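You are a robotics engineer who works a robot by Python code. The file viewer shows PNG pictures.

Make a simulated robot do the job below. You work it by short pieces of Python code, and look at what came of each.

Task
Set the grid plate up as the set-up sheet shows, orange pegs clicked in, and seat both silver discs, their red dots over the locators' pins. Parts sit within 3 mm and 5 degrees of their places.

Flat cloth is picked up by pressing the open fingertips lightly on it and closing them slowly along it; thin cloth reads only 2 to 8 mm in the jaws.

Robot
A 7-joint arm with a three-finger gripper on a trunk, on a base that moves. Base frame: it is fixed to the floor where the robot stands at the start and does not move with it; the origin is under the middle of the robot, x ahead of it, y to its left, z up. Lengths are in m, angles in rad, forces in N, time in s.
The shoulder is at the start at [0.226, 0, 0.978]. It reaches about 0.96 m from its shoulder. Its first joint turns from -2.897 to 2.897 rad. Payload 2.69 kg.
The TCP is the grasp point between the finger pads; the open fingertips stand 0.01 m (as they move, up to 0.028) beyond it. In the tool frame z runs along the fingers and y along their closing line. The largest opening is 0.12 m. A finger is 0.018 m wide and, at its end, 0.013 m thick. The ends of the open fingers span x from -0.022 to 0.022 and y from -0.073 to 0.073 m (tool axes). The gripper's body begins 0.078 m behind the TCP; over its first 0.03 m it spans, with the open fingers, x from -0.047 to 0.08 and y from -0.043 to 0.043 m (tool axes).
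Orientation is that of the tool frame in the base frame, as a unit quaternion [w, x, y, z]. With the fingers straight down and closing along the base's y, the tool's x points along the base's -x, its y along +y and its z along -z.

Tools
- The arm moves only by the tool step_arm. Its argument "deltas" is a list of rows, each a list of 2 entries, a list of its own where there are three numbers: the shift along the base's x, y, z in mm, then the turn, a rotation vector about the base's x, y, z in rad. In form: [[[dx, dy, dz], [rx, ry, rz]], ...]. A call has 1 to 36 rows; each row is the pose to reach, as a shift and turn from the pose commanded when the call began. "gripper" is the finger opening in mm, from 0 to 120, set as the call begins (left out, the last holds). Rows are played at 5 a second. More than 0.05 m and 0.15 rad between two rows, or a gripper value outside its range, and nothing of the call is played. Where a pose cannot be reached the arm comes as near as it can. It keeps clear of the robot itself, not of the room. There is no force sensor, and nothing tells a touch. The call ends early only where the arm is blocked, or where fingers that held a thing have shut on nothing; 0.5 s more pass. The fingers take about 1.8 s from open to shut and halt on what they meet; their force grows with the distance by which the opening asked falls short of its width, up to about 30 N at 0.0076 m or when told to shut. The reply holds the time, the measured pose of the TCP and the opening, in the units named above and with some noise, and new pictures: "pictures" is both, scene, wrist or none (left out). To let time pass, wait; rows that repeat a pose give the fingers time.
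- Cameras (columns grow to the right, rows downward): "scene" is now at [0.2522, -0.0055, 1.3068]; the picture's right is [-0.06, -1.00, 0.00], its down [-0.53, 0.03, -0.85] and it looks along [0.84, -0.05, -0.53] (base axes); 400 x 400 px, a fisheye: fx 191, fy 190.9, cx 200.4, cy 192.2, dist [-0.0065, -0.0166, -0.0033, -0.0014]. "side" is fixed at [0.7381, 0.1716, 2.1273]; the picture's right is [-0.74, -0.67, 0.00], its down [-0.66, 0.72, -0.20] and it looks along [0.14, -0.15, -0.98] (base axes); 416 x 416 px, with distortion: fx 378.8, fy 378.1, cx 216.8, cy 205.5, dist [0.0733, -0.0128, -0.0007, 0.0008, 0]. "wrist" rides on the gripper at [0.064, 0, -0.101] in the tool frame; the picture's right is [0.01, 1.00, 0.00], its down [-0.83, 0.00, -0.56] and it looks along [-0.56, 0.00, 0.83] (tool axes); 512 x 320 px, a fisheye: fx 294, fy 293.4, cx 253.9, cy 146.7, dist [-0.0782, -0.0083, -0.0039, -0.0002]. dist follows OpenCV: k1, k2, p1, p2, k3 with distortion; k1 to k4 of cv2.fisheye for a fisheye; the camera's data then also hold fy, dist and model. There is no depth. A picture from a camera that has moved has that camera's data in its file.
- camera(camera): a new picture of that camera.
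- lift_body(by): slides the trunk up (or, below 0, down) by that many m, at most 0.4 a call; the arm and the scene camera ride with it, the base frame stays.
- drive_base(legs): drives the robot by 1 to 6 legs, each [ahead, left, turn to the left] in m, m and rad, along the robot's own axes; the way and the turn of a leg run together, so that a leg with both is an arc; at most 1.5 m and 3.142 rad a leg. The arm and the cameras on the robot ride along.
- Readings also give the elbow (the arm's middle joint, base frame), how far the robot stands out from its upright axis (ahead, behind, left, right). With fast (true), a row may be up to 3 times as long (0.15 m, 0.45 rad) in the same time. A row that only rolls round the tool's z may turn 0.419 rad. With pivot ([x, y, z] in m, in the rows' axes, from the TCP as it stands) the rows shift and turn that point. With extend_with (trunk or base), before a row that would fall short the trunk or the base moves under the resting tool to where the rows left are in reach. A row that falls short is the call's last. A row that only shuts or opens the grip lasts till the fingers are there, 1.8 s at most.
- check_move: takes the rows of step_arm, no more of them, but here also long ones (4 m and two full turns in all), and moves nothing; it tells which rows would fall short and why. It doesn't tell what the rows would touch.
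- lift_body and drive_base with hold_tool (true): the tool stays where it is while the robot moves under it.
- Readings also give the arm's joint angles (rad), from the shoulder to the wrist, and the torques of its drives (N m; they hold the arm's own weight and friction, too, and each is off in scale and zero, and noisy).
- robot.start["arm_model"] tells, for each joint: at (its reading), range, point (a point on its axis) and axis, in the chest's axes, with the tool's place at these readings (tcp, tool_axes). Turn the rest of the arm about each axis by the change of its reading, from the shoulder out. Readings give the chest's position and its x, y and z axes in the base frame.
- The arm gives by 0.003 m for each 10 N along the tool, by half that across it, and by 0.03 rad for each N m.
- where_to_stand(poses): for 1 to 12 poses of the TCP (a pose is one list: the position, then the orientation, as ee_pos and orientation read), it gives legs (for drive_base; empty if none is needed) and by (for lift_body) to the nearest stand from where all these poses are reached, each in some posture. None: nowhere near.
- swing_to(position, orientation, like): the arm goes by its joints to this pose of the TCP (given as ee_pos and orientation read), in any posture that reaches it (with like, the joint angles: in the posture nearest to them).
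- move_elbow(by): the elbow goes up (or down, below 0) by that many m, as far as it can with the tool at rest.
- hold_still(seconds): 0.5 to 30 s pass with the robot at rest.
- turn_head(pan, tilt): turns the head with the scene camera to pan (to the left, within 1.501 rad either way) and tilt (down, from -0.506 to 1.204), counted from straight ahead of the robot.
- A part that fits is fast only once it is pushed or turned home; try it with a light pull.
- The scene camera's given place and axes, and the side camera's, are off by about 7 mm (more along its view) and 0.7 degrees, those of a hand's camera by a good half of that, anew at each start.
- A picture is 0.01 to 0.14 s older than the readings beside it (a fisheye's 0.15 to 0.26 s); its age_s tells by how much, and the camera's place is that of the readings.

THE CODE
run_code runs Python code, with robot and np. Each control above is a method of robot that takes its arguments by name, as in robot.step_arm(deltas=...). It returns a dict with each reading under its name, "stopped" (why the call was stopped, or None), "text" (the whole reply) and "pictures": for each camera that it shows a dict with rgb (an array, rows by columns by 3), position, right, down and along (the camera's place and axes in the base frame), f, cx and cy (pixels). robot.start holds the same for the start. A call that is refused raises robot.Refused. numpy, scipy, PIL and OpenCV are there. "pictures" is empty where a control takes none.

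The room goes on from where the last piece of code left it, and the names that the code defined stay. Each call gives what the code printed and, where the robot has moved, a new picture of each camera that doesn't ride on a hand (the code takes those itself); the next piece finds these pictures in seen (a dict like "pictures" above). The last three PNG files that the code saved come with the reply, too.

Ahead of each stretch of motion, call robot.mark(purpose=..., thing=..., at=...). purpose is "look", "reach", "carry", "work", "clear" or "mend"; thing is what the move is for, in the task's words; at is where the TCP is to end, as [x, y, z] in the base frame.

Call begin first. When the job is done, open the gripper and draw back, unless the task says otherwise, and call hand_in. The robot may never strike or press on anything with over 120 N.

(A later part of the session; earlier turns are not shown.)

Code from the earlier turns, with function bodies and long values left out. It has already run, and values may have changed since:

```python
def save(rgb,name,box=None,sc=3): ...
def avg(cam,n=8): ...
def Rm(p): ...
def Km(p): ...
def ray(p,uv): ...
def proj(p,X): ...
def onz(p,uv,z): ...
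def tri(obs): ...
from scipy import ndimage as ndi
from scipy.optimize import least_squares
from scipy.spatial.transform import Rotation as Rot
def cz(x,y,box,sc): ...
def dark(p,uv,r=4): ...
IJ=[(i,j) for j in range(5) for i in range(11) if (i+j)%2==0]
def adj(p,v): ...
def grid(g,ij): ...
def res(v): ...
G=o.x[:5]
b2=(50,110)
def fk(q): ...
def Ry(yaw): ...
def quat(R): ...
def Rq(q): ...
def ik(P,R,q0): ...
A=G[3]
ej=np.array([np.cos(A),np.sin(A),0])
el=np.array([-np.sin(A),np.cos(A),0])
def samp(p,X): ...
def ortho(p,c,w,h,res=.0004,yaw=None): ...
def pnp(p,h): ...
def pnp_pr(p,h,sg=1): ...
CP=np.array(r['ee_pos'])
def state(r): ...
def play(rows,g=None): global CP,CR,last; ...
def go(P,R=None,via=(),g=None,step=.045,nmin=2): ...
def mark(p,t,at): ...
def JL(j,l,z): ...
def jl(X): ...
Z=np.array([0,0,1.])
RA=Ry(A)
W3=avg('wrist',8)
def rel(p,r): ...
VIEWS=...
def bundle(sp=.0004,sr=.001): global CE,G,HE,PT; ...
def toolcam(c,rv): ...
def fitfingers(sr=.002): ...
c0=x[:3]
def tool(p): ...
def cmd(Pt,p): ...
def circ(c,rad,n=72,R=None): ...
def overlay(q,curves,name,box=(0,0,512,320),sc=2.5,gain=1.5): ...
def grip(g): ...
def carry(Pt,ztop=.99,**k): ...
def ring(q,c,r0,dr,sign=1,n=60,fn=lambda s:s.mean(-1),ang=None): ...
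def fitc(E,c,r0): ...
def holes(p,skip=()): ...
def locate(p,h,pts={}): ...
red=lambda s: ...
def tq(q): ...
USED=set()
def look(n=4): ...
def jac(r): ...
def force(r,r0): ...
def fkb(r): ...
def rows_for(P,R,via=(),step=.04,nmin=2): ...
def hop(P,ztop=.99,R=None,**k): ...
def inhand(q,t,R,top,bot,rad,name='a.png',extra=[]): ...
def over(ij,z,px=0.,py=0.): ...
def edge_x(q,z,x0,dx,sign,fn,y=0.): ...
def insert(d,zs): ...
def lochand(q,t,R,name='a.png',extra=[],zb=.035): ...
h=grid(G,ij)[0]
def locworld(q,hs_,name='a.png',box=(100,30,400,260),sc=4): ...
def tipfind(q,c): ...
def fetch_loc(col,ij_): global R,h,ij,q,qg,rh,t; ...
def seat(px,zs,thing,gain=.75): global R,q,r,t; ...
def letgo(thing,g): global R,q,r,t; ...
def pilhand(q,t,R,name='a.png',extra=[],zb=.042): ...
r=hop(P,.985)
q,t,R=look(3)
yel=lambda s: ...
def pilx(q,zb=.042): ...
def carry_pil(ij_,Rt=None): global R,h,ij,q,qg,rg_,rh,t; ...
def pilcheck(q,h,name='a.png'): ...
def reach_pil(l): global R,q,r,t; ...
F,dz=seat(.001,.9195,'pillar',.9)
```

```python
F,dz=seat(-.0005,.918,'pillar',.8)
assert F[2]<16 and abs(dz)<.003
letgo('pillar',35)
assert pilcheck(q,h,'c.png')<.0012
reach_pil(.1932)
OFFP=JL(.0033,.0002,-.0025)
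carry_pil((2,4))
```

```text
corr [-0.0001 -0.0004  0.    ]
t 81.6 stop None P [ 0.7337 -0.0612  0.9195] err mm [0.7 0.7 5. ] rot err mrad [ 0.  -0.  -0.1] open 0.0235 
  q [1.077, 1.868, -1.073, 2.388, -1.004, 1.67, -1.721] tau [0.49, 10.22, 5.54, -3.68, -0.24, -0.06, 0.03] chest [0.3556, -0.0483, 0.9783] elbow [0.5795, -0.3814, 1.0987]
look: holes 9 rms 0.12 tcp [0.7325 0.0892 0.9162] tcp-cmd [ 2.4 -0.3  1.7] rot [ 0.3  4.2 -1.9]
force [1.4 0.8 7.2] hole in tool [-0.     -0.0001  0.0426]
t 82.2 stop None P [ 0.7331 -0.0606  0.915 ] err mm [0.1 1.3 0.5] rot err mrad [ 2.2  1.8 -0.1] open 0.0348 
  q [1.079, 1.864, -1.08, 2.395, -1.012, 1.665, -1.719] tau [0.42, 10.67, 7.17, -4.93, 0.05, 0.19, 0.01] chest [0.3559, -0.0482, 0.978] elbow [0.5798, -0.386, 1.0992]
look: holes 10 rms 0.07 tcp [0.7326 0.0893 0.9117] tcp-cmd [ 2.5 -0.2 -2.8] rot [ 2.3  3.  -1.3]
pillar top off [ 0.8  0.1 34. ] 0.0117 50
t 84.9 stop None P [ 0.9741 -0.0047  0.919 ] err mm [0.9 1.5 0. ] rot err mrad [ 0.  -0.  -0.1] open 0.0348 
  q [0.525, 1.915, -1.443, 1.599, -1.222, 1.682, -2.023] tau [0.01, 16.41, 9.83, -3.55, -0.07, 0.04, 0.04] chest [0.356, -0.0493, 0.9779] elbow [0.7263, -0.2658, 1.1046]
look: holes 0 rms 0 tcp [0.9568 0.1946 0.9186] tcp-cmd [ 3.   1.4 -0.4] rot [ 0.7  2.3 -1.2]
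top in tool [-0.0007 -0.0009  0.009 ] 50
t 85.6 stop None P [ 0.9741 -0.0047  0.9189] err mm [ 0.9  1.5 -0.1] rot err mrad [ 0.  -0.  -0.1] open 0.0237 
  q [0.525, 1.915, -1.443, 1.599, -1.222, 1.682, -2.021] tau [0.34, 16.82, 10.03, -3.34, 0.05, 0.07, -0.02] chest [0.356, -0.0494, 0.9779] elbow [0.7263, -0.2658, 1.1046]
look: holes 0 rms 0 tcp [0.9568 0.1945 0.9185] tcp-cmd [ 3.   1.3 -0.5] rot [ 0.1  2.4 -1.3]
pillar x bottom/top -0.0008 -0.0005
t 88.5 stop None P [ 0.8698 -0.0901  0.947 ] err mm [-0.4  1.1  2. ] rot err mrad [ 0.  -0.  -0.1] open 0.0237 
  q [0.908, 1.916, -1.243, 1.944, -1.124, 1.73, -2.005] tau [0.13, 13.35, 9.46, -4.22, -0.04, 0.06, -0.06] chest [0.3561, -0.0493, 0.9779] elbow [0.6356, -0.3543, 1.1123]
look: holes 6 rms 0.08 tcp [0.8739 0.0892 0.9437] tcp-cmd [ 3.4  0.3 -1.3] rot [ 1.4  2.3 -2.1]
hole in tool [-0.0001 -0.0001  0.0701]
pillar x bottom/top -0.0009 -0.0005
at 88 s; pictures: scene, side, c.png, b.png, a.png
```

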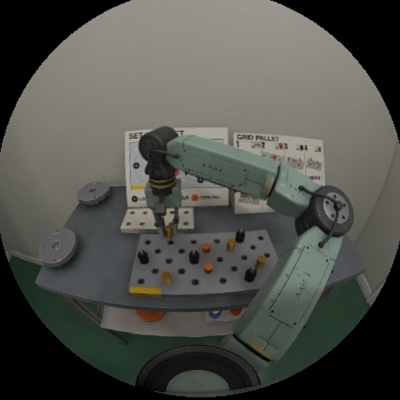

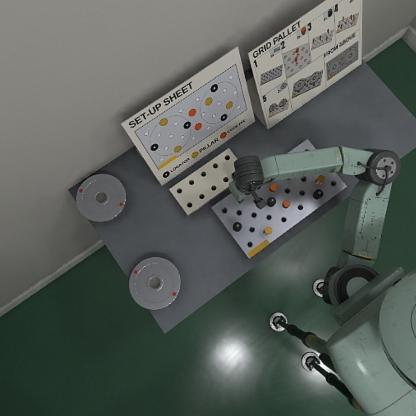

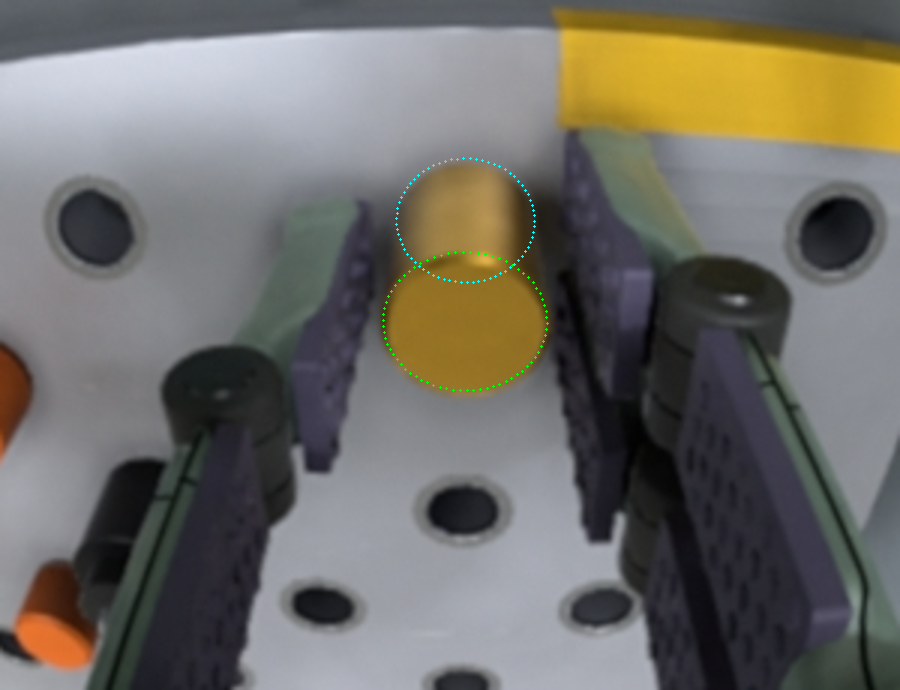

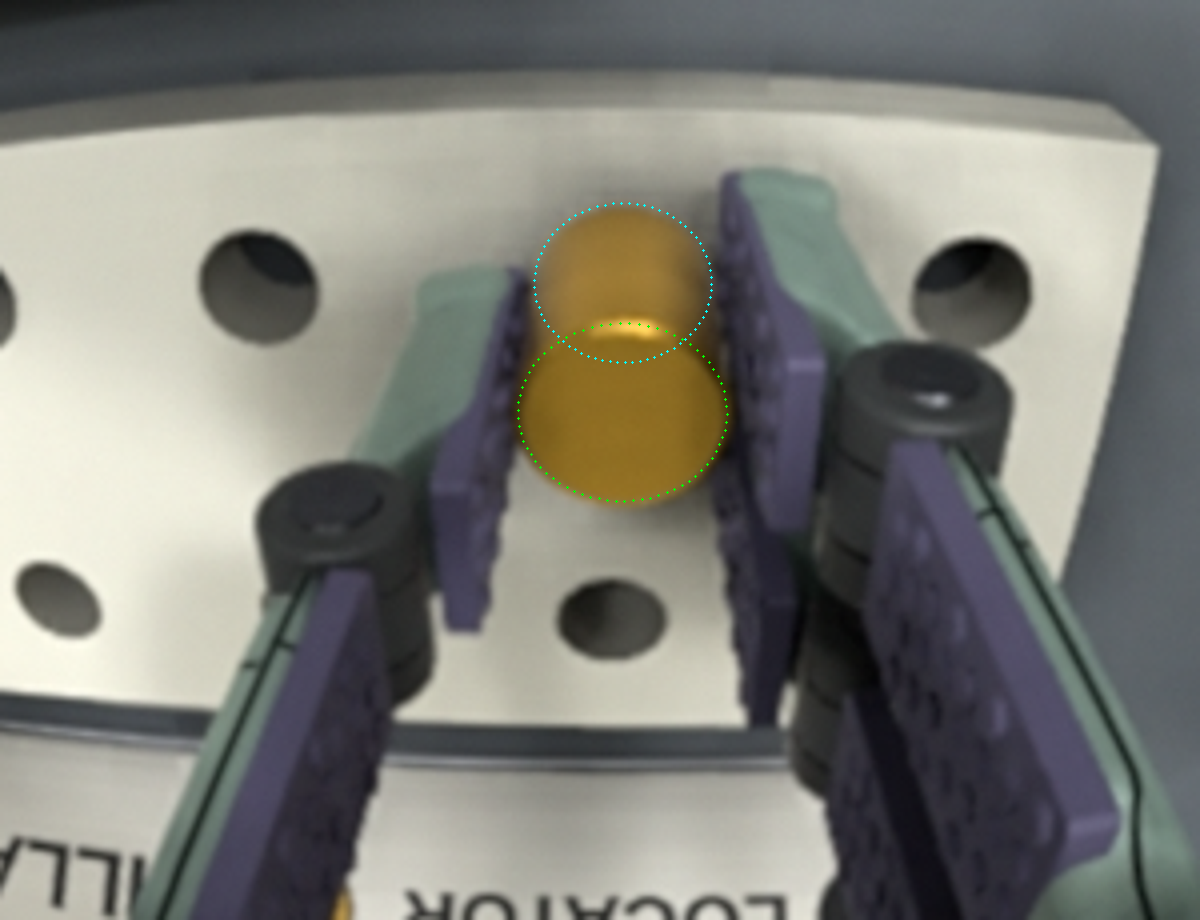

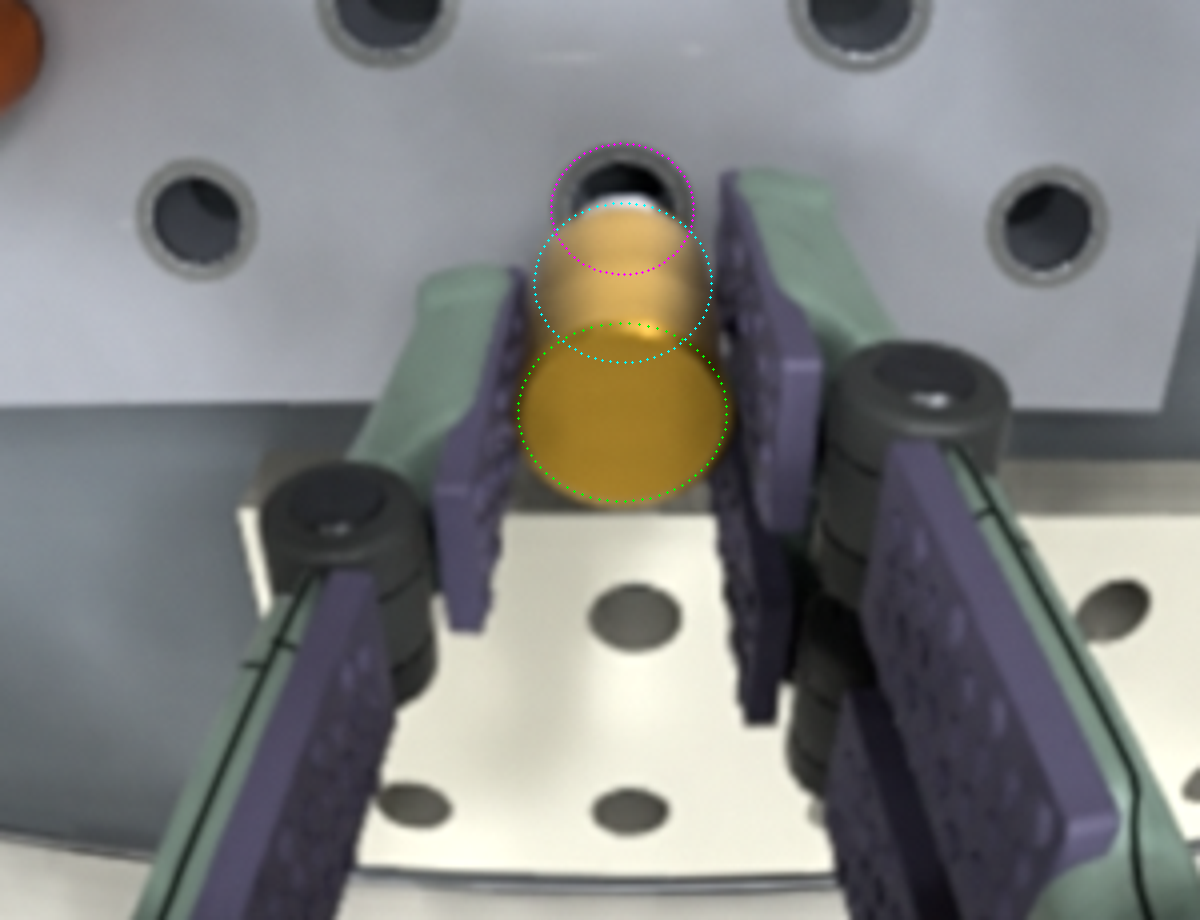

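```python
F,dz=seat(-.0005,.9183,'pillar',.8)
assert F[2]<16 and abs(dz)<.003
letgo('pillar',40)
pilcheck(q,h,'c.png')
Sq=dict(VIEWS['S']['q']); W2q=VIEWS['W2']['q']
def reddot(q,X,rad=.011,R=None):
    X=np.array(X,float); u=np.arange(-rad,rad+1e-9,.0004); U,V=np.meshgrid(u,u); m=np.hypot(U,V)<rad; D=np.c_[U[m],V[m],0*U[m]]
    if R is not None: D=D@R.T
    for _ in range(4):
        s=samp(q,X+D); w=s[:,0]-(s[:,1]+s[:,2])/2; w=np.clip((w-.3*w.max())/(.4*w.max()),0,1); X=X+(w[:,None]*D).sum(0)/w.sum()
    return X,np.sqrt(w.sum()*.0004**2/np.pi)
DS={}
for n,(a,b) in {'near':((497,736),(343,648)),'far':((285,377),(124,322))}.items():
    d=[reddot(Sq,onz(Sq,cz(*x,b2,4),.903)[0]) for x in(a,b)]; c=(d[0][0]+d[1][0])/2; v=d[1][0]-d[0][0]
    E,s=ring(Sq,c,.018,.006); cb,rb,nb=fitc(E,c,.018); E,s=ring(Sq,c,.083,.006,-1); co,ro,no=fitc(E,c,.083)
    print(n,c,jl(c),'ang',np.arctan2(v[1],v[0]),'sep',np.linalg.norm(v),'dot r',d[0][1],'bore',cb,rb,'rim',co,ro); DS[n]=(c,np.arctan2(v[1],v[0]))
    u=proj(W2q,reddot(W2q,d[0][0],.013)[0])[0]; print(tri([(Sq,proj(Sq,d[0][0])[0]),(W2q,u)]))
c=DS['near'][0]
overlay(W2q,[circ(c,.083,200),circ(c-.02*Z,.083,200),circ(c,.018),circ(c-.02*Z,.018)],'a.png',(425,70,512,175),10,2.2)
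save(np.clip(W3['rgb']*2.2,0,255),'b.png',(395,170,505,285),10)
```

```text
corr [-0.0004 -0.0001  0.    ]
t 89.7 stop None P [ 0.8684 -0.0898  0.9191] err mm [-1.4  1.4  4.3] rot err mrad [ 2.  -0.2 -0.1] open 0.0237 
  q [0.913, 1.88, -1.286, 1.986, -1.169, 1.691, -1.993] tau [0.14, 11.31, 6.04, -2.27, 0.03, 0.11, -0.01] chest [0.3557, -0.0493, 0.9781] elbow [0.6334, -0.3583, 1.0976]
look: holes 6 rms 0.08 tcp [0.873  0.0888 0.9171] tcp-cmd [ 3.  -0.1  2.3] rot [ 0.6  0.2 -2.4]
force [ 1.3 -0.2  9.9] hole in tool [-0.0007  0.0004  0.0435]
t 90.5 stop None P [ 0.8677 -0.0897  0.9156] err mm [-2.1  1.5  0.8] rot err mrad [ 2.  -0.2 -0.1] open 0.0396 
  q [0.915, 1.876, -1.29, 1.991, -1.175, 1.688, -1.991] tau [0.72, 13.35, 9.16, -3.54, -0.06, -0.06, 0.02] chest [0.3561, -0.0493, 0.9778] elbow [0.6352, -0.3593, 1.0977]
look: holes 6 rms 0.08 tcp [0.8729 0.0888 0.9127] tcp-cmd [ 2.9 -0.1 -2.1] rot [ 1.6  0.2 -1.2]
pillar top off [ 0.3 -0.3 34. ] 0.0117 50
near [0.89210196 0.30257234 0.903     ] [0.8112 0.4788 0.903 ] ang 0.2316734715574846 sep 0.14152305990573355 dot r 0.005728974516913508 bore [0.89109617 0.30228044 0.903     ] 0.017769405838714763 rim [0.89197526 0.30232097 0.903     ] 0.08087448625412155
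(array([0.82315267, 0.28640101, 0.90274249]), [array([0., 0.]), array([-0. ,  0.1])])
far [1.21586675 0.22231285 0.903     ] [1.1446 0.4666 0.903 ] ang 0.40643591673732393 sep 0.14140885894892002 dot r 0.006114344957989078 bore [1.21472362 0.22203035 0.903     ] 0.01785036533300102 rim [1.21547405 0.22218788 0.903     ] 0.0810451128084587
(array([1.15104966, 0.19463651, 0.90221921]), [array([-0. ,  0.1]), array([-0.1,  0.1])])
at 91 s; pictures: scene, side, c.png, a.png, b.png
```

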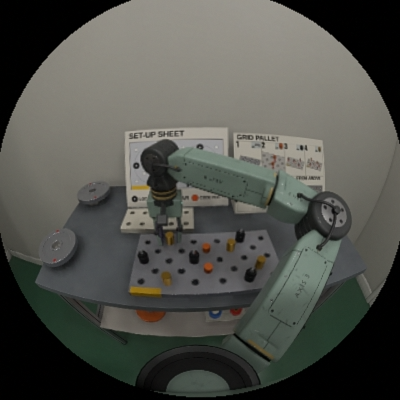

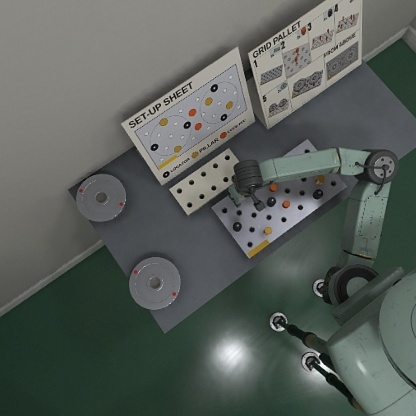

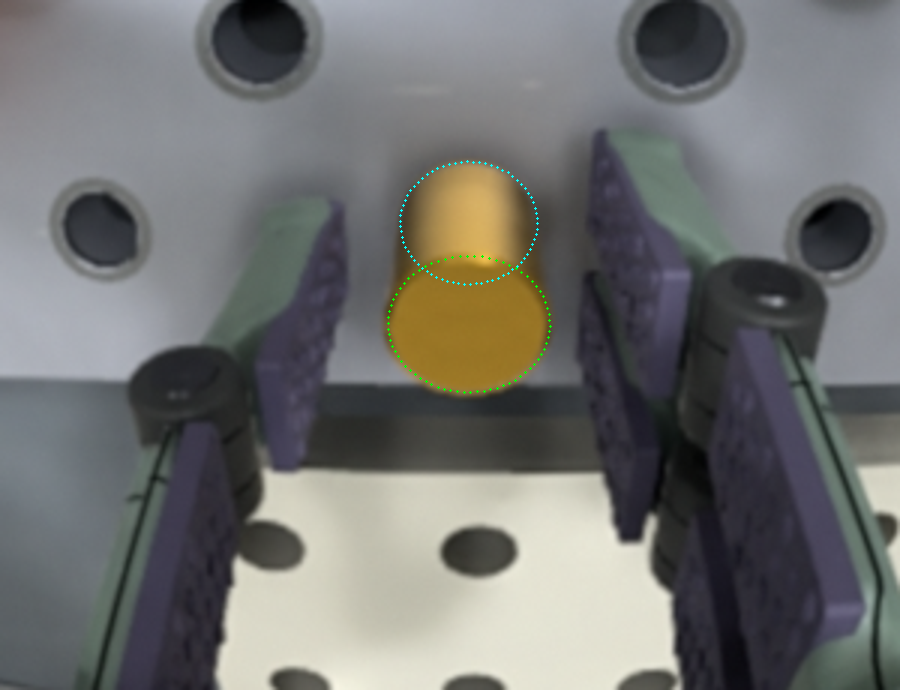

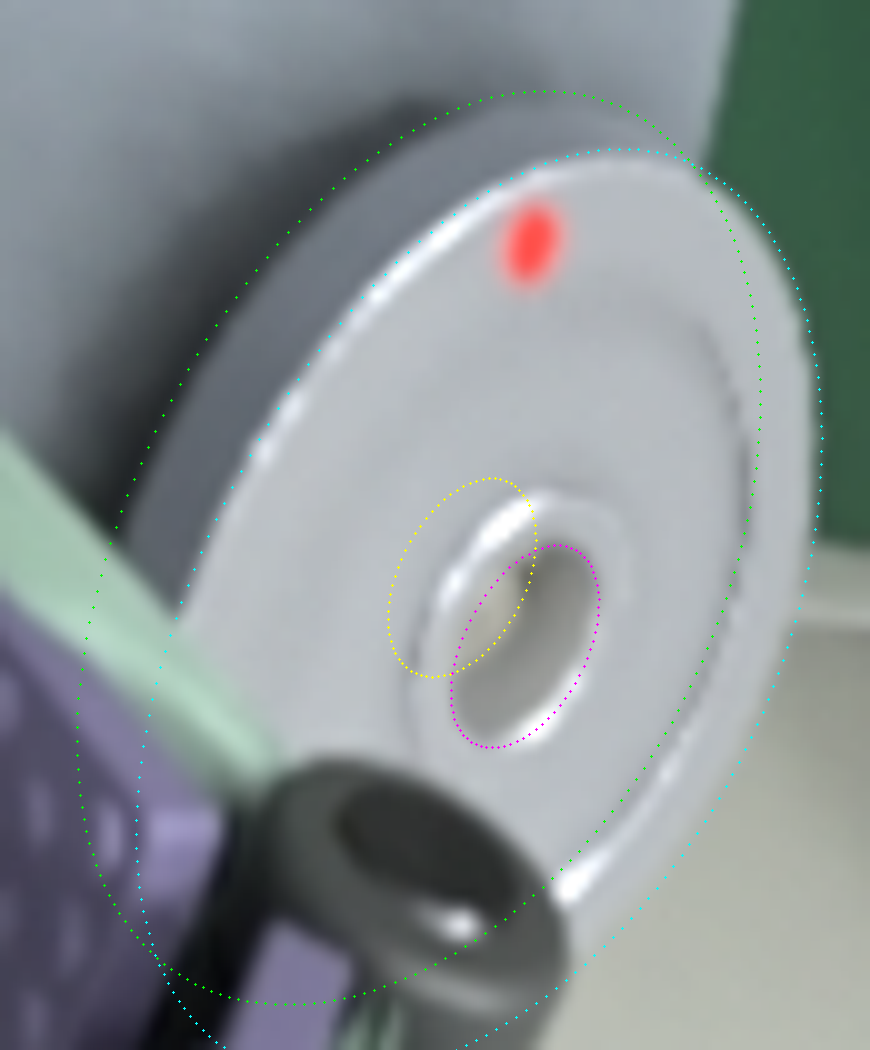

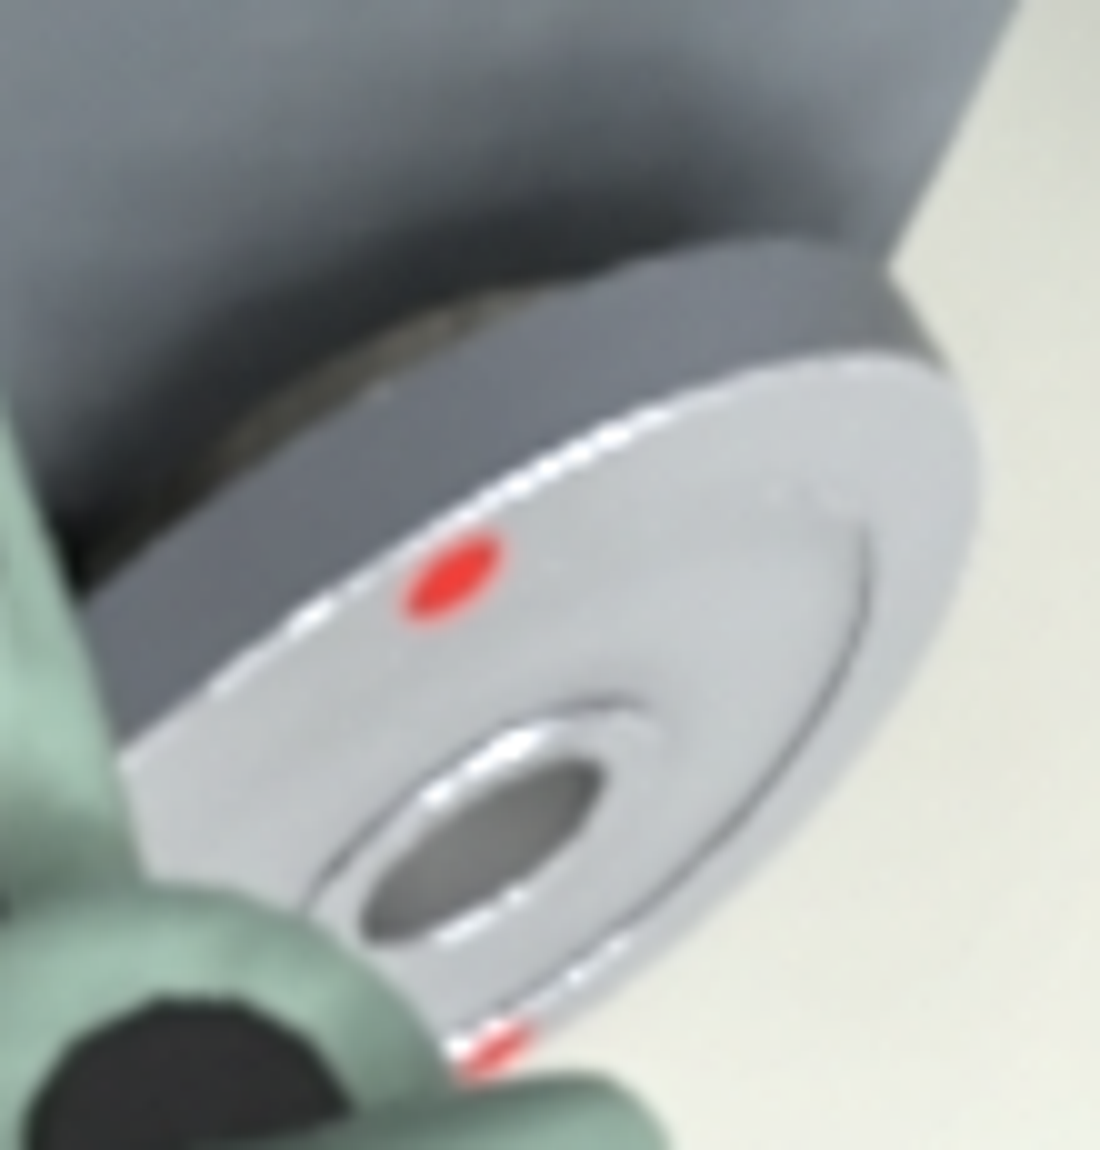

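```python
def visible(Xt):
    cam=toolcam(c0,HE[3:]); out=[]
    for X in Xt:
        u=proj(cam,X)[0]; ok=8<u[0]<504 and 8<u[1]<272
        S=c0+np.linspace(0,.995,300)[:,None]*(X-c0); x,y,z=S.T
        yc=np.where(z>-.02,.04,.04+(z+.02)/.058*.016)
        f=(z<.027)&(((abs(y+yc)<.011)&(abs(x)<.014))|((abs(y-yc)<.008)&(abs(x)<.027)))
        d=(z>.0095)&(z<.029)&(np.hypot(x,y+.048)<.086)
        out.append(ok and not f.any() and not d.any())
    return np.array(out)
for nm,cij,dd in(('A',(2,2),el),('B',(8,2),ej)):
    for psi in np.arange(-2.4,1.01,.2):
        Rt=Ry(A+psi); c=grid(G,cij)[0]; t=c+.048*Rt[:,1]+(.054+.009+.018)*Z
        free=[k for k in IJ if k not in USED]
        v=visible((grid(G,free)-t)@Rt); dv=visible((np.array([c+.0707*dd,c-.0707*dd])+.072*Z-t)@Rt)
        print(nm,round(psi,1),dv,[k for k,a in zip(free,v) if a])
```

```text
A -2.4 [ True  True] [(7, 1), (10, 4)]
A -2.2 [ True  True] [(7, 1)]
A -2.0 [ True  True] [(7, 1), (8, 2)]
A -1.8 [False  True] [(7, 1), (8, 2), (9, 3), (6, 4)]
A -1.6 [False False] [(8, 2), (6, 4)]
A -1.4 [False False] []
A -1.2 [False False] [(10, 0), (0, 4)]
A -1.0 [False False] [(10, 0), (0, 4)]
A -0.8 [ True  True] [(10, 0), (8, 2), (10, 2), (9, 3)]
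A -0.6 [ True  True] [(8, 2), (10, 2), (9, 3), (10, 4)]
A -0.4 [ True  True] [(7, 1), (8, 2), (10, 2), (9, 3), (10, 4)]
A -0.2 [ True  True] [(6, 0), (7, 1), (8, 2), (9, 3), (10, 4)]
A 0.0 [ True  True] [(6, 0), (7, 1)]
A 0.2 [ True  True] [(7, 1)]
A 0.4 [ True  True] [(0, 0)]
A 0.6 [ True  True] [(0, 0), (6, 4)]
A 0.8 [ True  True] [(6, 4)]
A 1.0 [ True  True] []
B -2.4 [ True  True] [(4, 0)]
B -2.2 [ True  True] [(4, 0)]
B -2.0 [ True  True] []
B -1.8 [ True  True] []
B -1.6 [ True  True] []
B -1.4 [ True  True] []
B -1.2 [ True  True] [(6, 4)]
B -1.0 [ True  True] [(6, 4)]
B -0.8 [ True  True] [(4, 4)]
B -0.6 [ True  True] [(4, 4)]
B -0.4 [ True False] [(1, 3), (3, 3), (4, 4)]
B -0.2 [ True False] [(1, 1), (2, 2), (1, 3), (3, 3), (0, 4)]
B 0.0 [False False] [(1, 1), (3, 1), (2, 2), (1, 3), (3, 3), (0, 4)]
B 0.2 [False False] [(0, 0), (4, 0), (1, 1), (3, 1), (2, 2), (1, 3), (0, 4)]
B 0.4 [False False] [(0, 0), (4, 0), (6, 0), (1, 1), (3, 1), (2, 2), (4, 4)]
B 0.6 [False False] [(0, 0), (4, 0), (6, 0), (1, 1), (4, 4)]
B 0.8 [ True  True] [(0, 0), (3, 3)]
B 1.0 [ True  True] [(2, 2), (1, 3), (3, 3)]
at 91 s; pictures: none, as the robot has not moved
```

```python
c,ang=DS['near']; PSI=-.2; Rg=Ry(ang-np.pi/2+PSI)
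Pg=c+.0482*Rg[:,1]-JL(.002,.001,0); Pg[2]=.914
P=Pg.copy(); P[2]=.948
def hoprows(P,ztop,R,step=.045):
    a=CP.copy(); b=np.array(P,float)
    return rows_for(b,R,[a+(ztop-a[2])*.5*Z,[a[0],a[1],ztop],np.r_[(a+(b-a)*.25)[:2],ztop],np.r_[(a+(b-a)*.75)[:2],ztop],[b[0],b[1],ztop],b+(ztop-b[2])*.5*Z],step)
def turn_with_travel(rows):
    D=np.array([x[0] for x in rows]); rv=np.array(rows[-1][1]); s=np.clip(np.linalg.norm(D[:,:2],axis=1)/np.linalg.norm(D[-1,:2]),0,1)
    return [[x[0],[float(a) for a in rv*k]] for x,k in zip(rows,s)]
rows=turn_with_travel(hoprows(P,.99,Rg,.042)); print(len(rows),np.abs(np.diff([0]+[x[1][2] for x in rows])).max())
ck=robot.check_move(deltas=rows)['text']; print(ck); assert 'every row' in ck
mark('reach','silver disc',Pg)
r=play(rows,80); rh=r
q,t,R=look(8); QD1=q
def discfit(q,c,ang,z=None):
    v=np.array([np.cos(ang),np.sin(ang),0]); d=[reddot(q,c+s*.0707*v,.012) for s in(-1,1)]
    a,b=d[0][0],d[1][0]; k=.14142/np.linalg.norm(b-a); a=q['position']+(a-q['position'])*k; b=q['position']+(b-q['position'])*k
    print('dot radii',round(d[0][1],4),round(d[1][1],4)); return (a+b)/2,np.arctan2(*(b-a)[1::-1])
def discdraw(q,c,ang,name='a.png',extra=[],Rd=np.eye(3),**k):
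    v=Rd@np.array([np.cos(ang),np.sin(ang),0])*.0707; n=Rd@Z
    overlay(q,[circ(c,.081,300,Rd),circ(c,.018,72,Rd),np.vstack([circ(c+v,.006,36,Rd),circ(c-v,.006,36,Rd)]),circ(c-.02*n,.018,72,Rd),circ(c-.02*n,.081,300,Rd)]+extra,name,**k)
cd,ad=discfit(q,c,ang); print(cd,ad,'in tool',np.round(R.T@(cd-t),4))
discdraw(q,cd,ad)
```

```text
15 0.13484033545956675
every row is in reach
t 93.8 stop None P [0.9374 0.3051 0.9473] err mm [-0.7  1.6 -0.7] rot err mrad [-2.8 -2.9 -0.6] open 0.0798 
  q [-0.257, 1.969, -1.588, 1.138, -1.203, 1.721, -0.384] tau [0.92, 20.31, 8.93, -3.26, -0.02, 0.02, -0.05] chest [0.3559, -0.0492, 0.9784] elbow [0.7852, -0.013, 1.1171]
look: holes 0 rms 0 tcp [0.8546 0.4872 0.948 ] tcp-cmd [-1.5 -2.  -0. ] rot [-1.0000e-01 -1.3000e+00 -1.3328e+03]
dot radii 0.0056 0.0058
[0.88706046 0.29552633 0.90241038] 0.23200129954376386 in tool [-0.0048 -0.0494  0.0455]
at 94 s; pictures: scene, side, a.png
```

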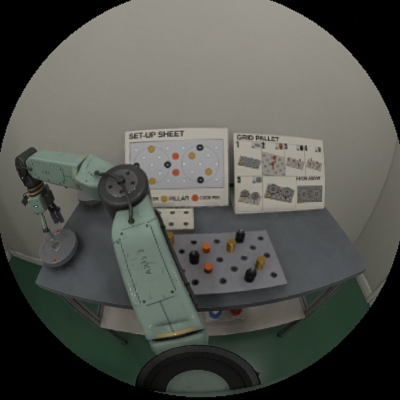

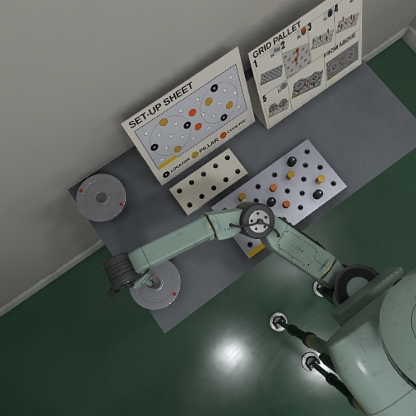

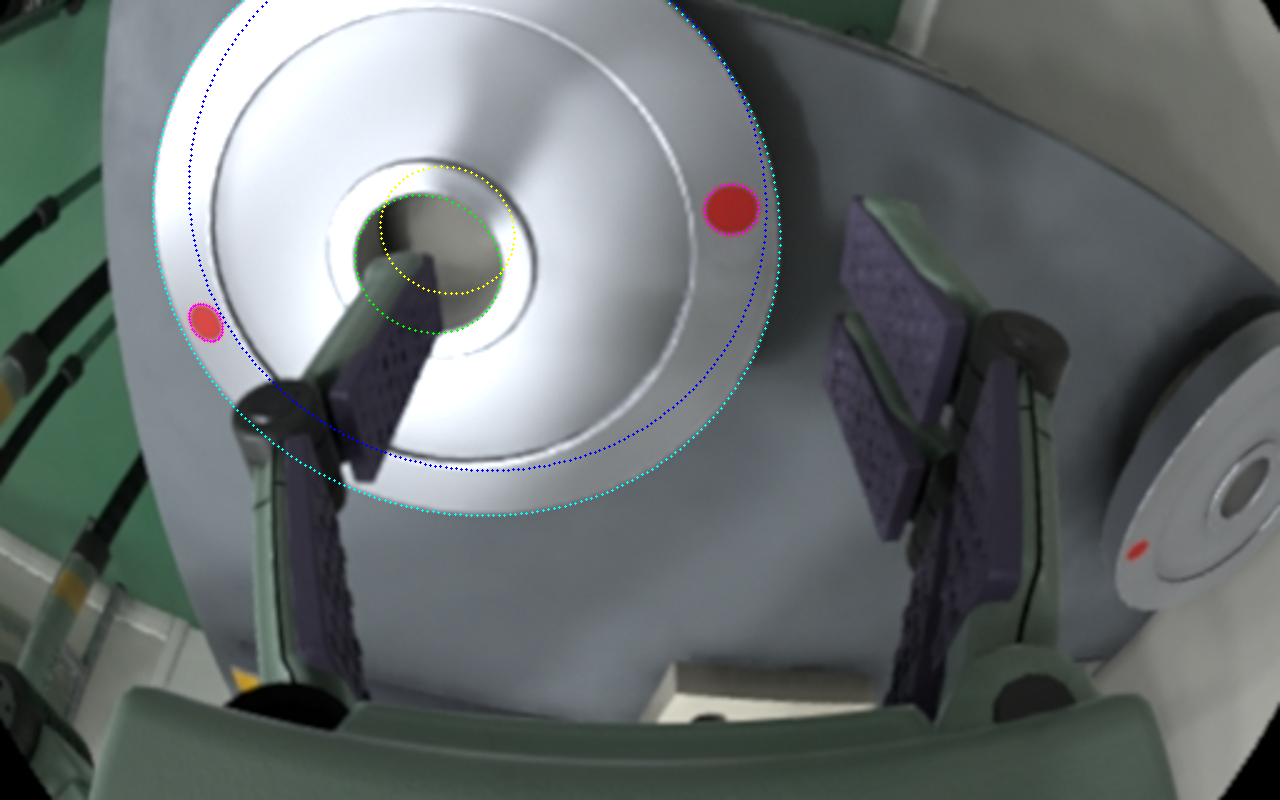

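```python
d=cd-(t+R@[0,-.0482,.0095]); d[2]+=.0015; print(d)
P=CP+d
mark('reach','silver disc',P)
r=go(P,via=[P+.028*Z,P+.02*Z],nmin=4)
q,t,R=look(5); cd,ad=discfit(q,cd,ad); print(cd,ad,'in tool',np.round(R.T@(cd-t),4))
discdraw(q,cd,ad); rfree=r
```

```text
[-0.00098213 -0.00484728 -0.03453563]
t 94.7 stop None P [0.9371 0.2993 0.9151] err mm [-0.   0.6  1.6] rot err mrad [-1.4 -1.4  2.3] open 0.0798 
  q [-0.22, 1.93, -1.604, 1.215, -1.223, 1.665, -0.361] tau [1.07, 19.95, 8.98, -3.24, -0.09, 0.0, 0.01] chest [0.3559, -0.0491, 0.9784] elbow [0.79, -0.0316, 1.1053]
look: holes 0 rms 0 tcp [0.857  0.4822 0.9147] tcp-cmd [ 0.9 -2.1  1.2] rot [-3.0000e-01 -2.0000e-01 -1.3338e+03]
dot radii 0.0056 0.0057
[0.88828781 0.29680331 0.89999208] 0.2317962046544651 in tool [ 0.0019 -0.0492  0.0147]
at 95 s; pictures: scene, side, a.png
```

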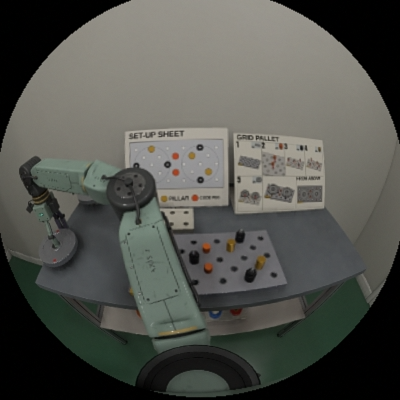

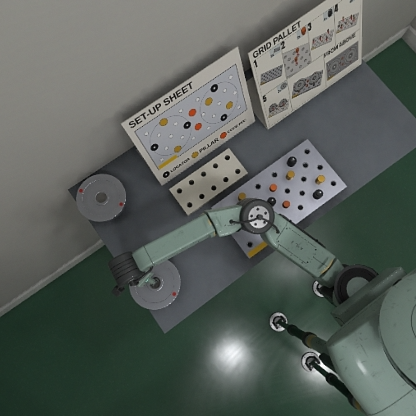

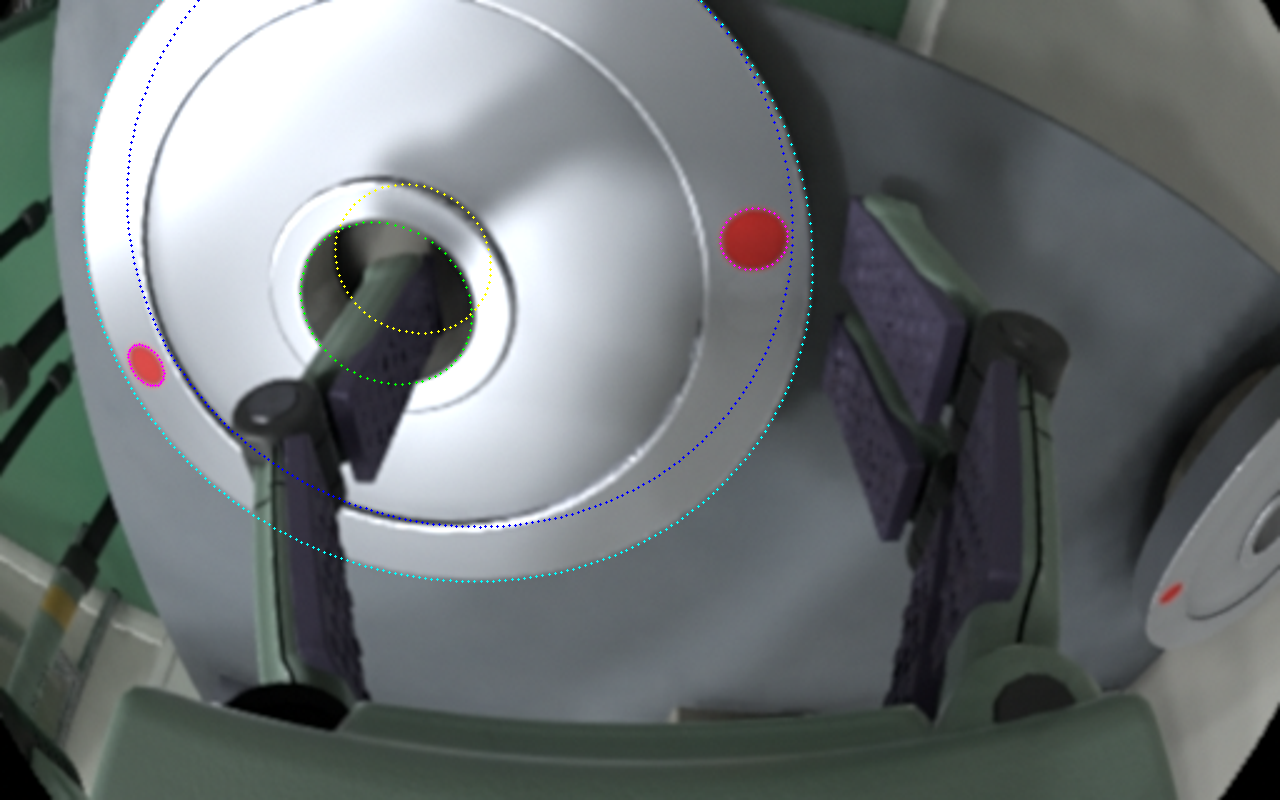

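```python
d=R@[.0015,-.0005,.002]
r=play([[[float(a) for a in d*1e3],[0,0,0]]],73); rfree=r
r=grip(50)
q,t,R=look(5); cd,ad=discfit(q,cd,ad); print(cd,ad,'in tool',np.round(R.T@(cd-t),4),force(r,rfree))
discdraw(q,cd,ad); QG1=q; rg_=r
```

```text
t 95.4 stop None P [0.9381 0.3006 0.9143] err mm [1.5 0.4 2.8] rot err mrad [-1.4 -1.4  2.3] open 0.0727 
  q [-0.222, 1.929, -1.604, 1.216, -1.225, 1.663, -0.358] tau [0.73, 19.74, 9.08, -3.15, -0.01, 0.11, -0.01] chest [0.3558, -0.0491, 0.9784] elbow [0.7935, -0.024, 1.1054]
t 96.2 stop None P [0.9359 0.3023 0.9145] err mm [-0.7  2.1  3. ] rot err mrad [-0.   2.8  2.3] open 0.0643 
  q [-0.223, 1.929, -1.604, 1.211, -1.222, 1.667, -0.36] tau [0.95, 18.57, 7.93, -3.45, -0.25, 0.21, -0.08] chest [0.3557, -0.0492, 0.9784] elbow [0.7901, -0.0252, 1.1026]
look: holes 0 rms 0 tcp [0.8556 0.4832 0.914 ] tcp-cmd [ 0.3 -2.4  2.5] rot [ 3.0000e-01  3.7000e+00 -1.3318e+03]
dot radii 0.0059 0.006
[0.88792809 0.29482183 0.90389075] 0.2537859161078775 in tool [-0.0013 -0.0485  0.0102] [-1.2 -0.1  2.6]
at 96 s; pictures: scene, side, a.png
```

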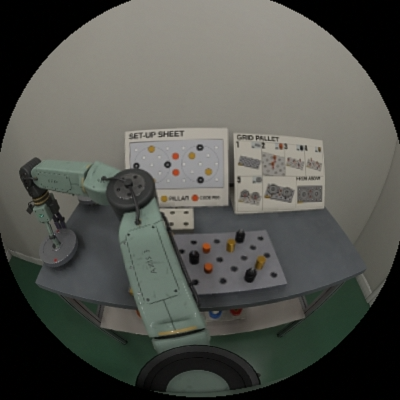

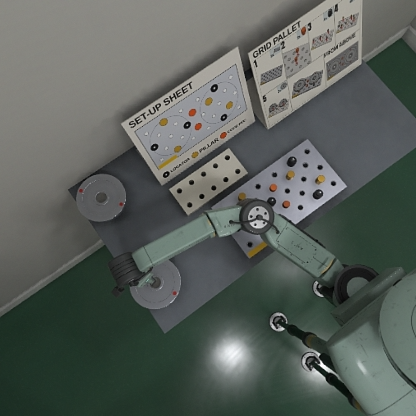

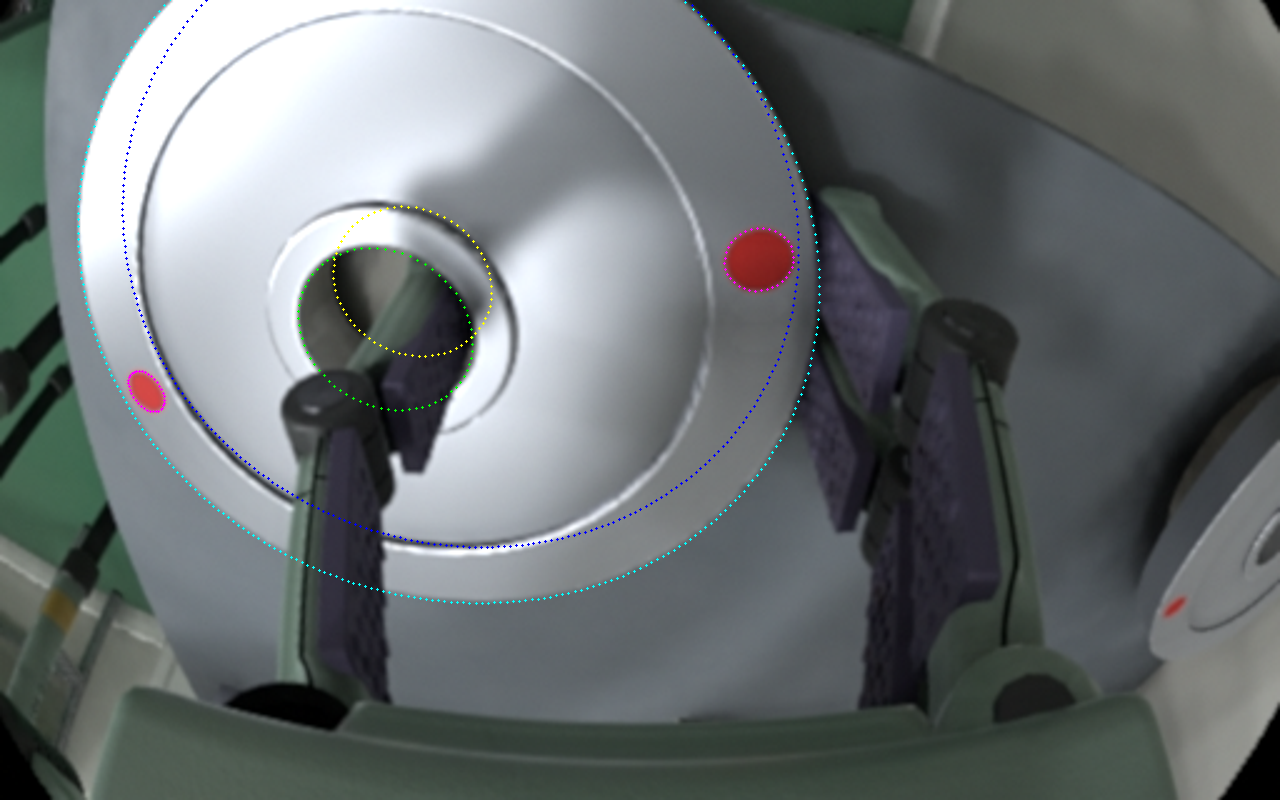

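```python
cA=grid(G,(2,2))[0]+.054*Z
ct=R.T@(cd-t); yaw_of=lambda R:np.arctan2(-R[1,0],-R[0,0]); rel_a=ad-yaw_of(R)
mark('carry','silver disc',cA-Ry(A+PSI)@ct+.0025*Z)
r=go(CP+.04*Z,nmin=4); rh=r
q,t,R=look(5); print(force(r,rfree))
def discpose(q,c,ang,R0_=np.eye(3)):
    """6-DoF fit from the two dots, the rim and the bore"""
    x=np.r_[c,Rot.from_matrix(R0_).as_rotvec()[:2],ang]
    for it in range(3):
        Rd=Rot.from_rotvec([x[3],x[4],0]).as_matrix(); v=Rd@[np.cos(x[5]),np.sin(x[5]),0]*.07071
        U=np.array([proj(q,reddot(q,x[:3]+s*v,.0105,Rd)[0])[0] for s in(-1,1)]); EE=[]
        for r0,n,w in((.081,240,.003 if it==0 else .0015),(.018,60,.0015)):
            a=np.linspace(0,2*np.pi,n,endpoint=False); D=np.c_[np.cos(a),np.sin(a),0*a]@Rd.T; rr=np.arange(r0-w,r0+w,.0001)
            X=x[:3]+rr[None,:,None]*D[:,None]; g=samp(q,X.reshape(-1,3)).mean(1).reshape(n,-1); dg=abs(ndi.gaussian_filter1d(g,2,axis=1,order=1,mode='nearest')); k=dg.argmax(1)
            u=proj(q,X[np.arange(n),k]); ok=(k>1)&(k<len(rr)-2)&(dg.max(1)>.8)&(u[:,1]>2)&(u[:,0]>2); EE.append(ray(q,u[ok]))
        def f(y):
            Rd=Rot.from_rotvec([y[3],y[4],0]).as_matrix(); v=Rd@[np.cos(y[5]),np.sin(y[5]),0]*.07071; nz=Rd@Z; out=[(proj(q,[y[:3]-v,y[:3]+v])-U).ravel()/.4]*8
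            for dd,r0,dz in zip(EE,y[6:8],(.0006,.0008)):
                cc=y[:3]-dz*nz; P=q['position']+dd*(((cc-q['position'])@nz)/(dd@nz))[:,None]; out.append((np.linalg.norm(P-cc,axis=1)-r0)/.0002)
            return np.concatenate(out+[[(y[6]-.081)/.0001,(y[7]-.018)/.0002]])
        o=least_squares(f,np.r_[x,.081,.018],loss='soft_l1' if it==0 else 'cauchy',x_scale=.001); x=o.x[:6]
    Rd=Rot.from_rotvec([x[3],x[4],0]).as_matrix(); t,R=tq(q)
    print('disc',jl(x[:3]),'tilt mrad',np.round(x[3:5]*1e3,1),'ang',round(x[5],4),'radii',np.round(o.x[6:],4),'in tool',np.round(R.T@(x[:3]-t),4),'n in tool',np.round(R.T@Rd@Z,4),'rel',round(x[5]-yaw_of(R),4)); return x[:3],x[5],Rd
discpose(QG1,cd,ad)
cd,ad,Rd=discpose(q,t+R@ct,yaw_of(R)+rel_a)
discdraw(q,cd,ad,Rd=Rd)
```

```text
t 98.0 stop None P [0.9365 0.3018 0.9513] err mm [-0.1  1.6 -0.2] rot err mrad [-1.3 -4.3 -0.6] open 0.0643 
  q [-0.244, 1.976, -1.58, 1.152, -1.199, 1.726, -0.384] tau [1.11, 24.65, 11.73, -4.46, 0.4, 0.22, 0.0] chest [0.3563, -0.0489, 0.9783] elbow [0.7828, -0.02, 1.1191]
look: holes 0 rms 0 tcp [0.8552 0.4825 0.9511] tcp-cmd [-0.1 -3.1 -0.4] rot [-6.0000e-01 -9.0000e-01 -1.3312e+03]
[ 0.3  1.  -9.6]
disc [0.8088 0.4703 0.9038] tilt mrad [-0.3  1. ] ang 0.2534 radii [0.0809 0.0185] in tool [-0.0014 -0.0485  0.0103] n in tool [ 0.0027 -0.0015 -1.    ] rel 1.7914
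disc [0.8083 0.4697 0.9409] tilt mrad [-1.8 -2.7] ang 0.2543 radii [0.0808 0.0185] in tool [-0.0013 -0.0486  0.0102] n in tool [ 9.0e-04 -2.4e-03 -1.0e+00] rel 1.7917
at 98 s; pictures: scene, side, a.png
```

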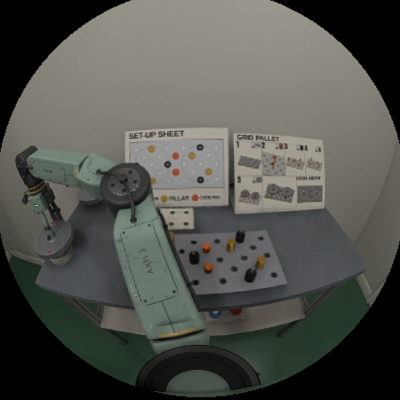

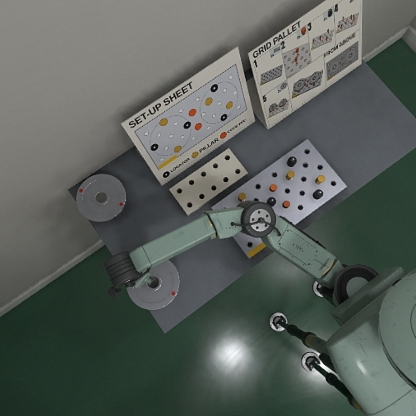

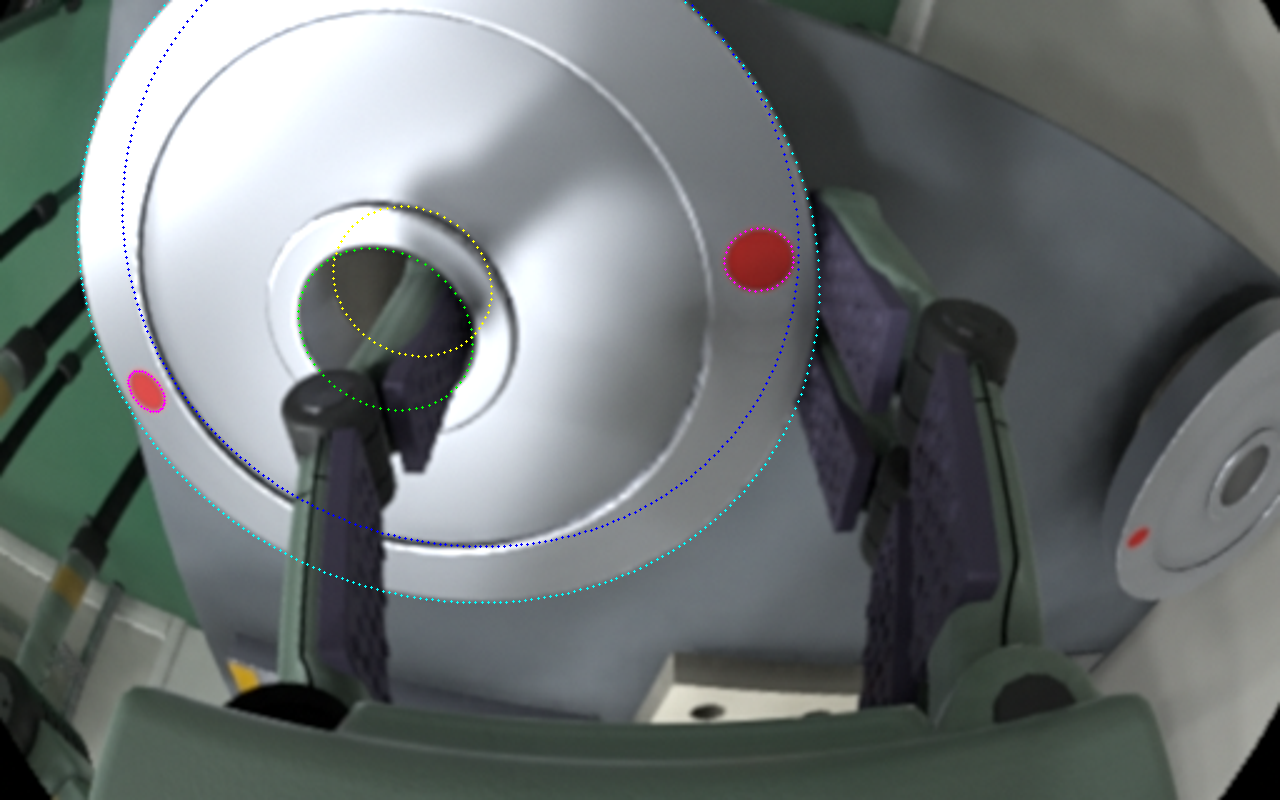

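```python
ct=R.T@(cd-t); rel_a=ad-yaw_of(R); angA=G[3]+np.pi/2
Rt=Ry(angA-rel_a+.0015); Ps=cA-Rt@ct-JL(.0032,0,-.0025); print(jl(Ps))
P=Ps+.022*Z; a=CP.copy(); zt=.99
rows=rows_for(P,Rt,[[a[0],a[1],.975],np.r_[(a+(P-a)*.3)[:2],zt],np.r_[(a+(P-a)*.8)[:2],zt],[P[0],P[1],zt-.005],P+.01*Z],.035)
rows=turn_with_travel(rows); ck=robot.check_move(deltas=rows)['text']; print(len(rows),ck); assert 'every row' in ck
mark('carry','silver disc',Ps)
r=play(rows); rh=r
q,t,R=look(10); print(list(q['h']))
cd,ad,Rd=discpose(q,t+R@ct,yaw_of(R)+rel_a)
print('target',jl(cA),angA,'err',np.round(1e3*jl(cd-cA),1),round(ad-angA,4))
def landmarks():
    return [np.vstack([circ(grid(G,k)[0],.0112,36) for k in IJ if k not in USED]),np.vstack([circ(grid(G,k)[0]+.0175*Z,.0116,36) for k in((5,1),(5,3))]+[circ(grid(G,k)[0]+.034*Z,.0117,36) for k in((2,0),(2,4),(7,3),(9,1))]+[circ(grid(G,k)[0]+.0445*Z,.0026,16) for k in((0,2),(4,2),(8,0),(8,4))])]
discdraw(q,cd,ad,Rd=Rd,extra=landmarks())
Cc=avg('scene',8); save(np.clip(Cc['rgb']*1.5,0,255),'b.png',(115,200,235,300),10)
```

```text
[0.8091 0.1368 0.9403]
14 every row is in reach
t 101.1 stop None P [ 0.819  -0.0304  0.9645] err mm [-0.9  1.4  2.2] rot err mrad [7.1 4.6 0. ] open 0.0643 
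  q [0.815, 1.868, -1.107, 2.065, -1.068, 1.806, -1.534] tau [-0.23, 14.36, 11.16, -5.83, 0.07, 0.54, -0.02] chest [0.3572, -0.0497, 0.9769] elbow [0.6616, -0.3406, 1.0968]
look: holes 2 rms 0.12 tcp [0.8108 0.1373 0.9624] tcp-cmd [1.7 0.5 0.1] rot [   7.     8.8 -220.8]
[(6, 0), (7, 1)]
disc [0.8014 0.0897 0.9519] tilt mrad [5.3 7.8] ang 1.3616 radii [0.0808 0.0182] in tool [-0.0013 -0.0485  0.0103] n in tool [ 0.0012  0.0022 -1.    ] rel 1.7886
target [0.803  0.0891 0.9276] 1.365215147399234 err [-1.7  0.6 24.3] -0.0036
at 101 s; pictures: scene, side, a.png, b.png
```

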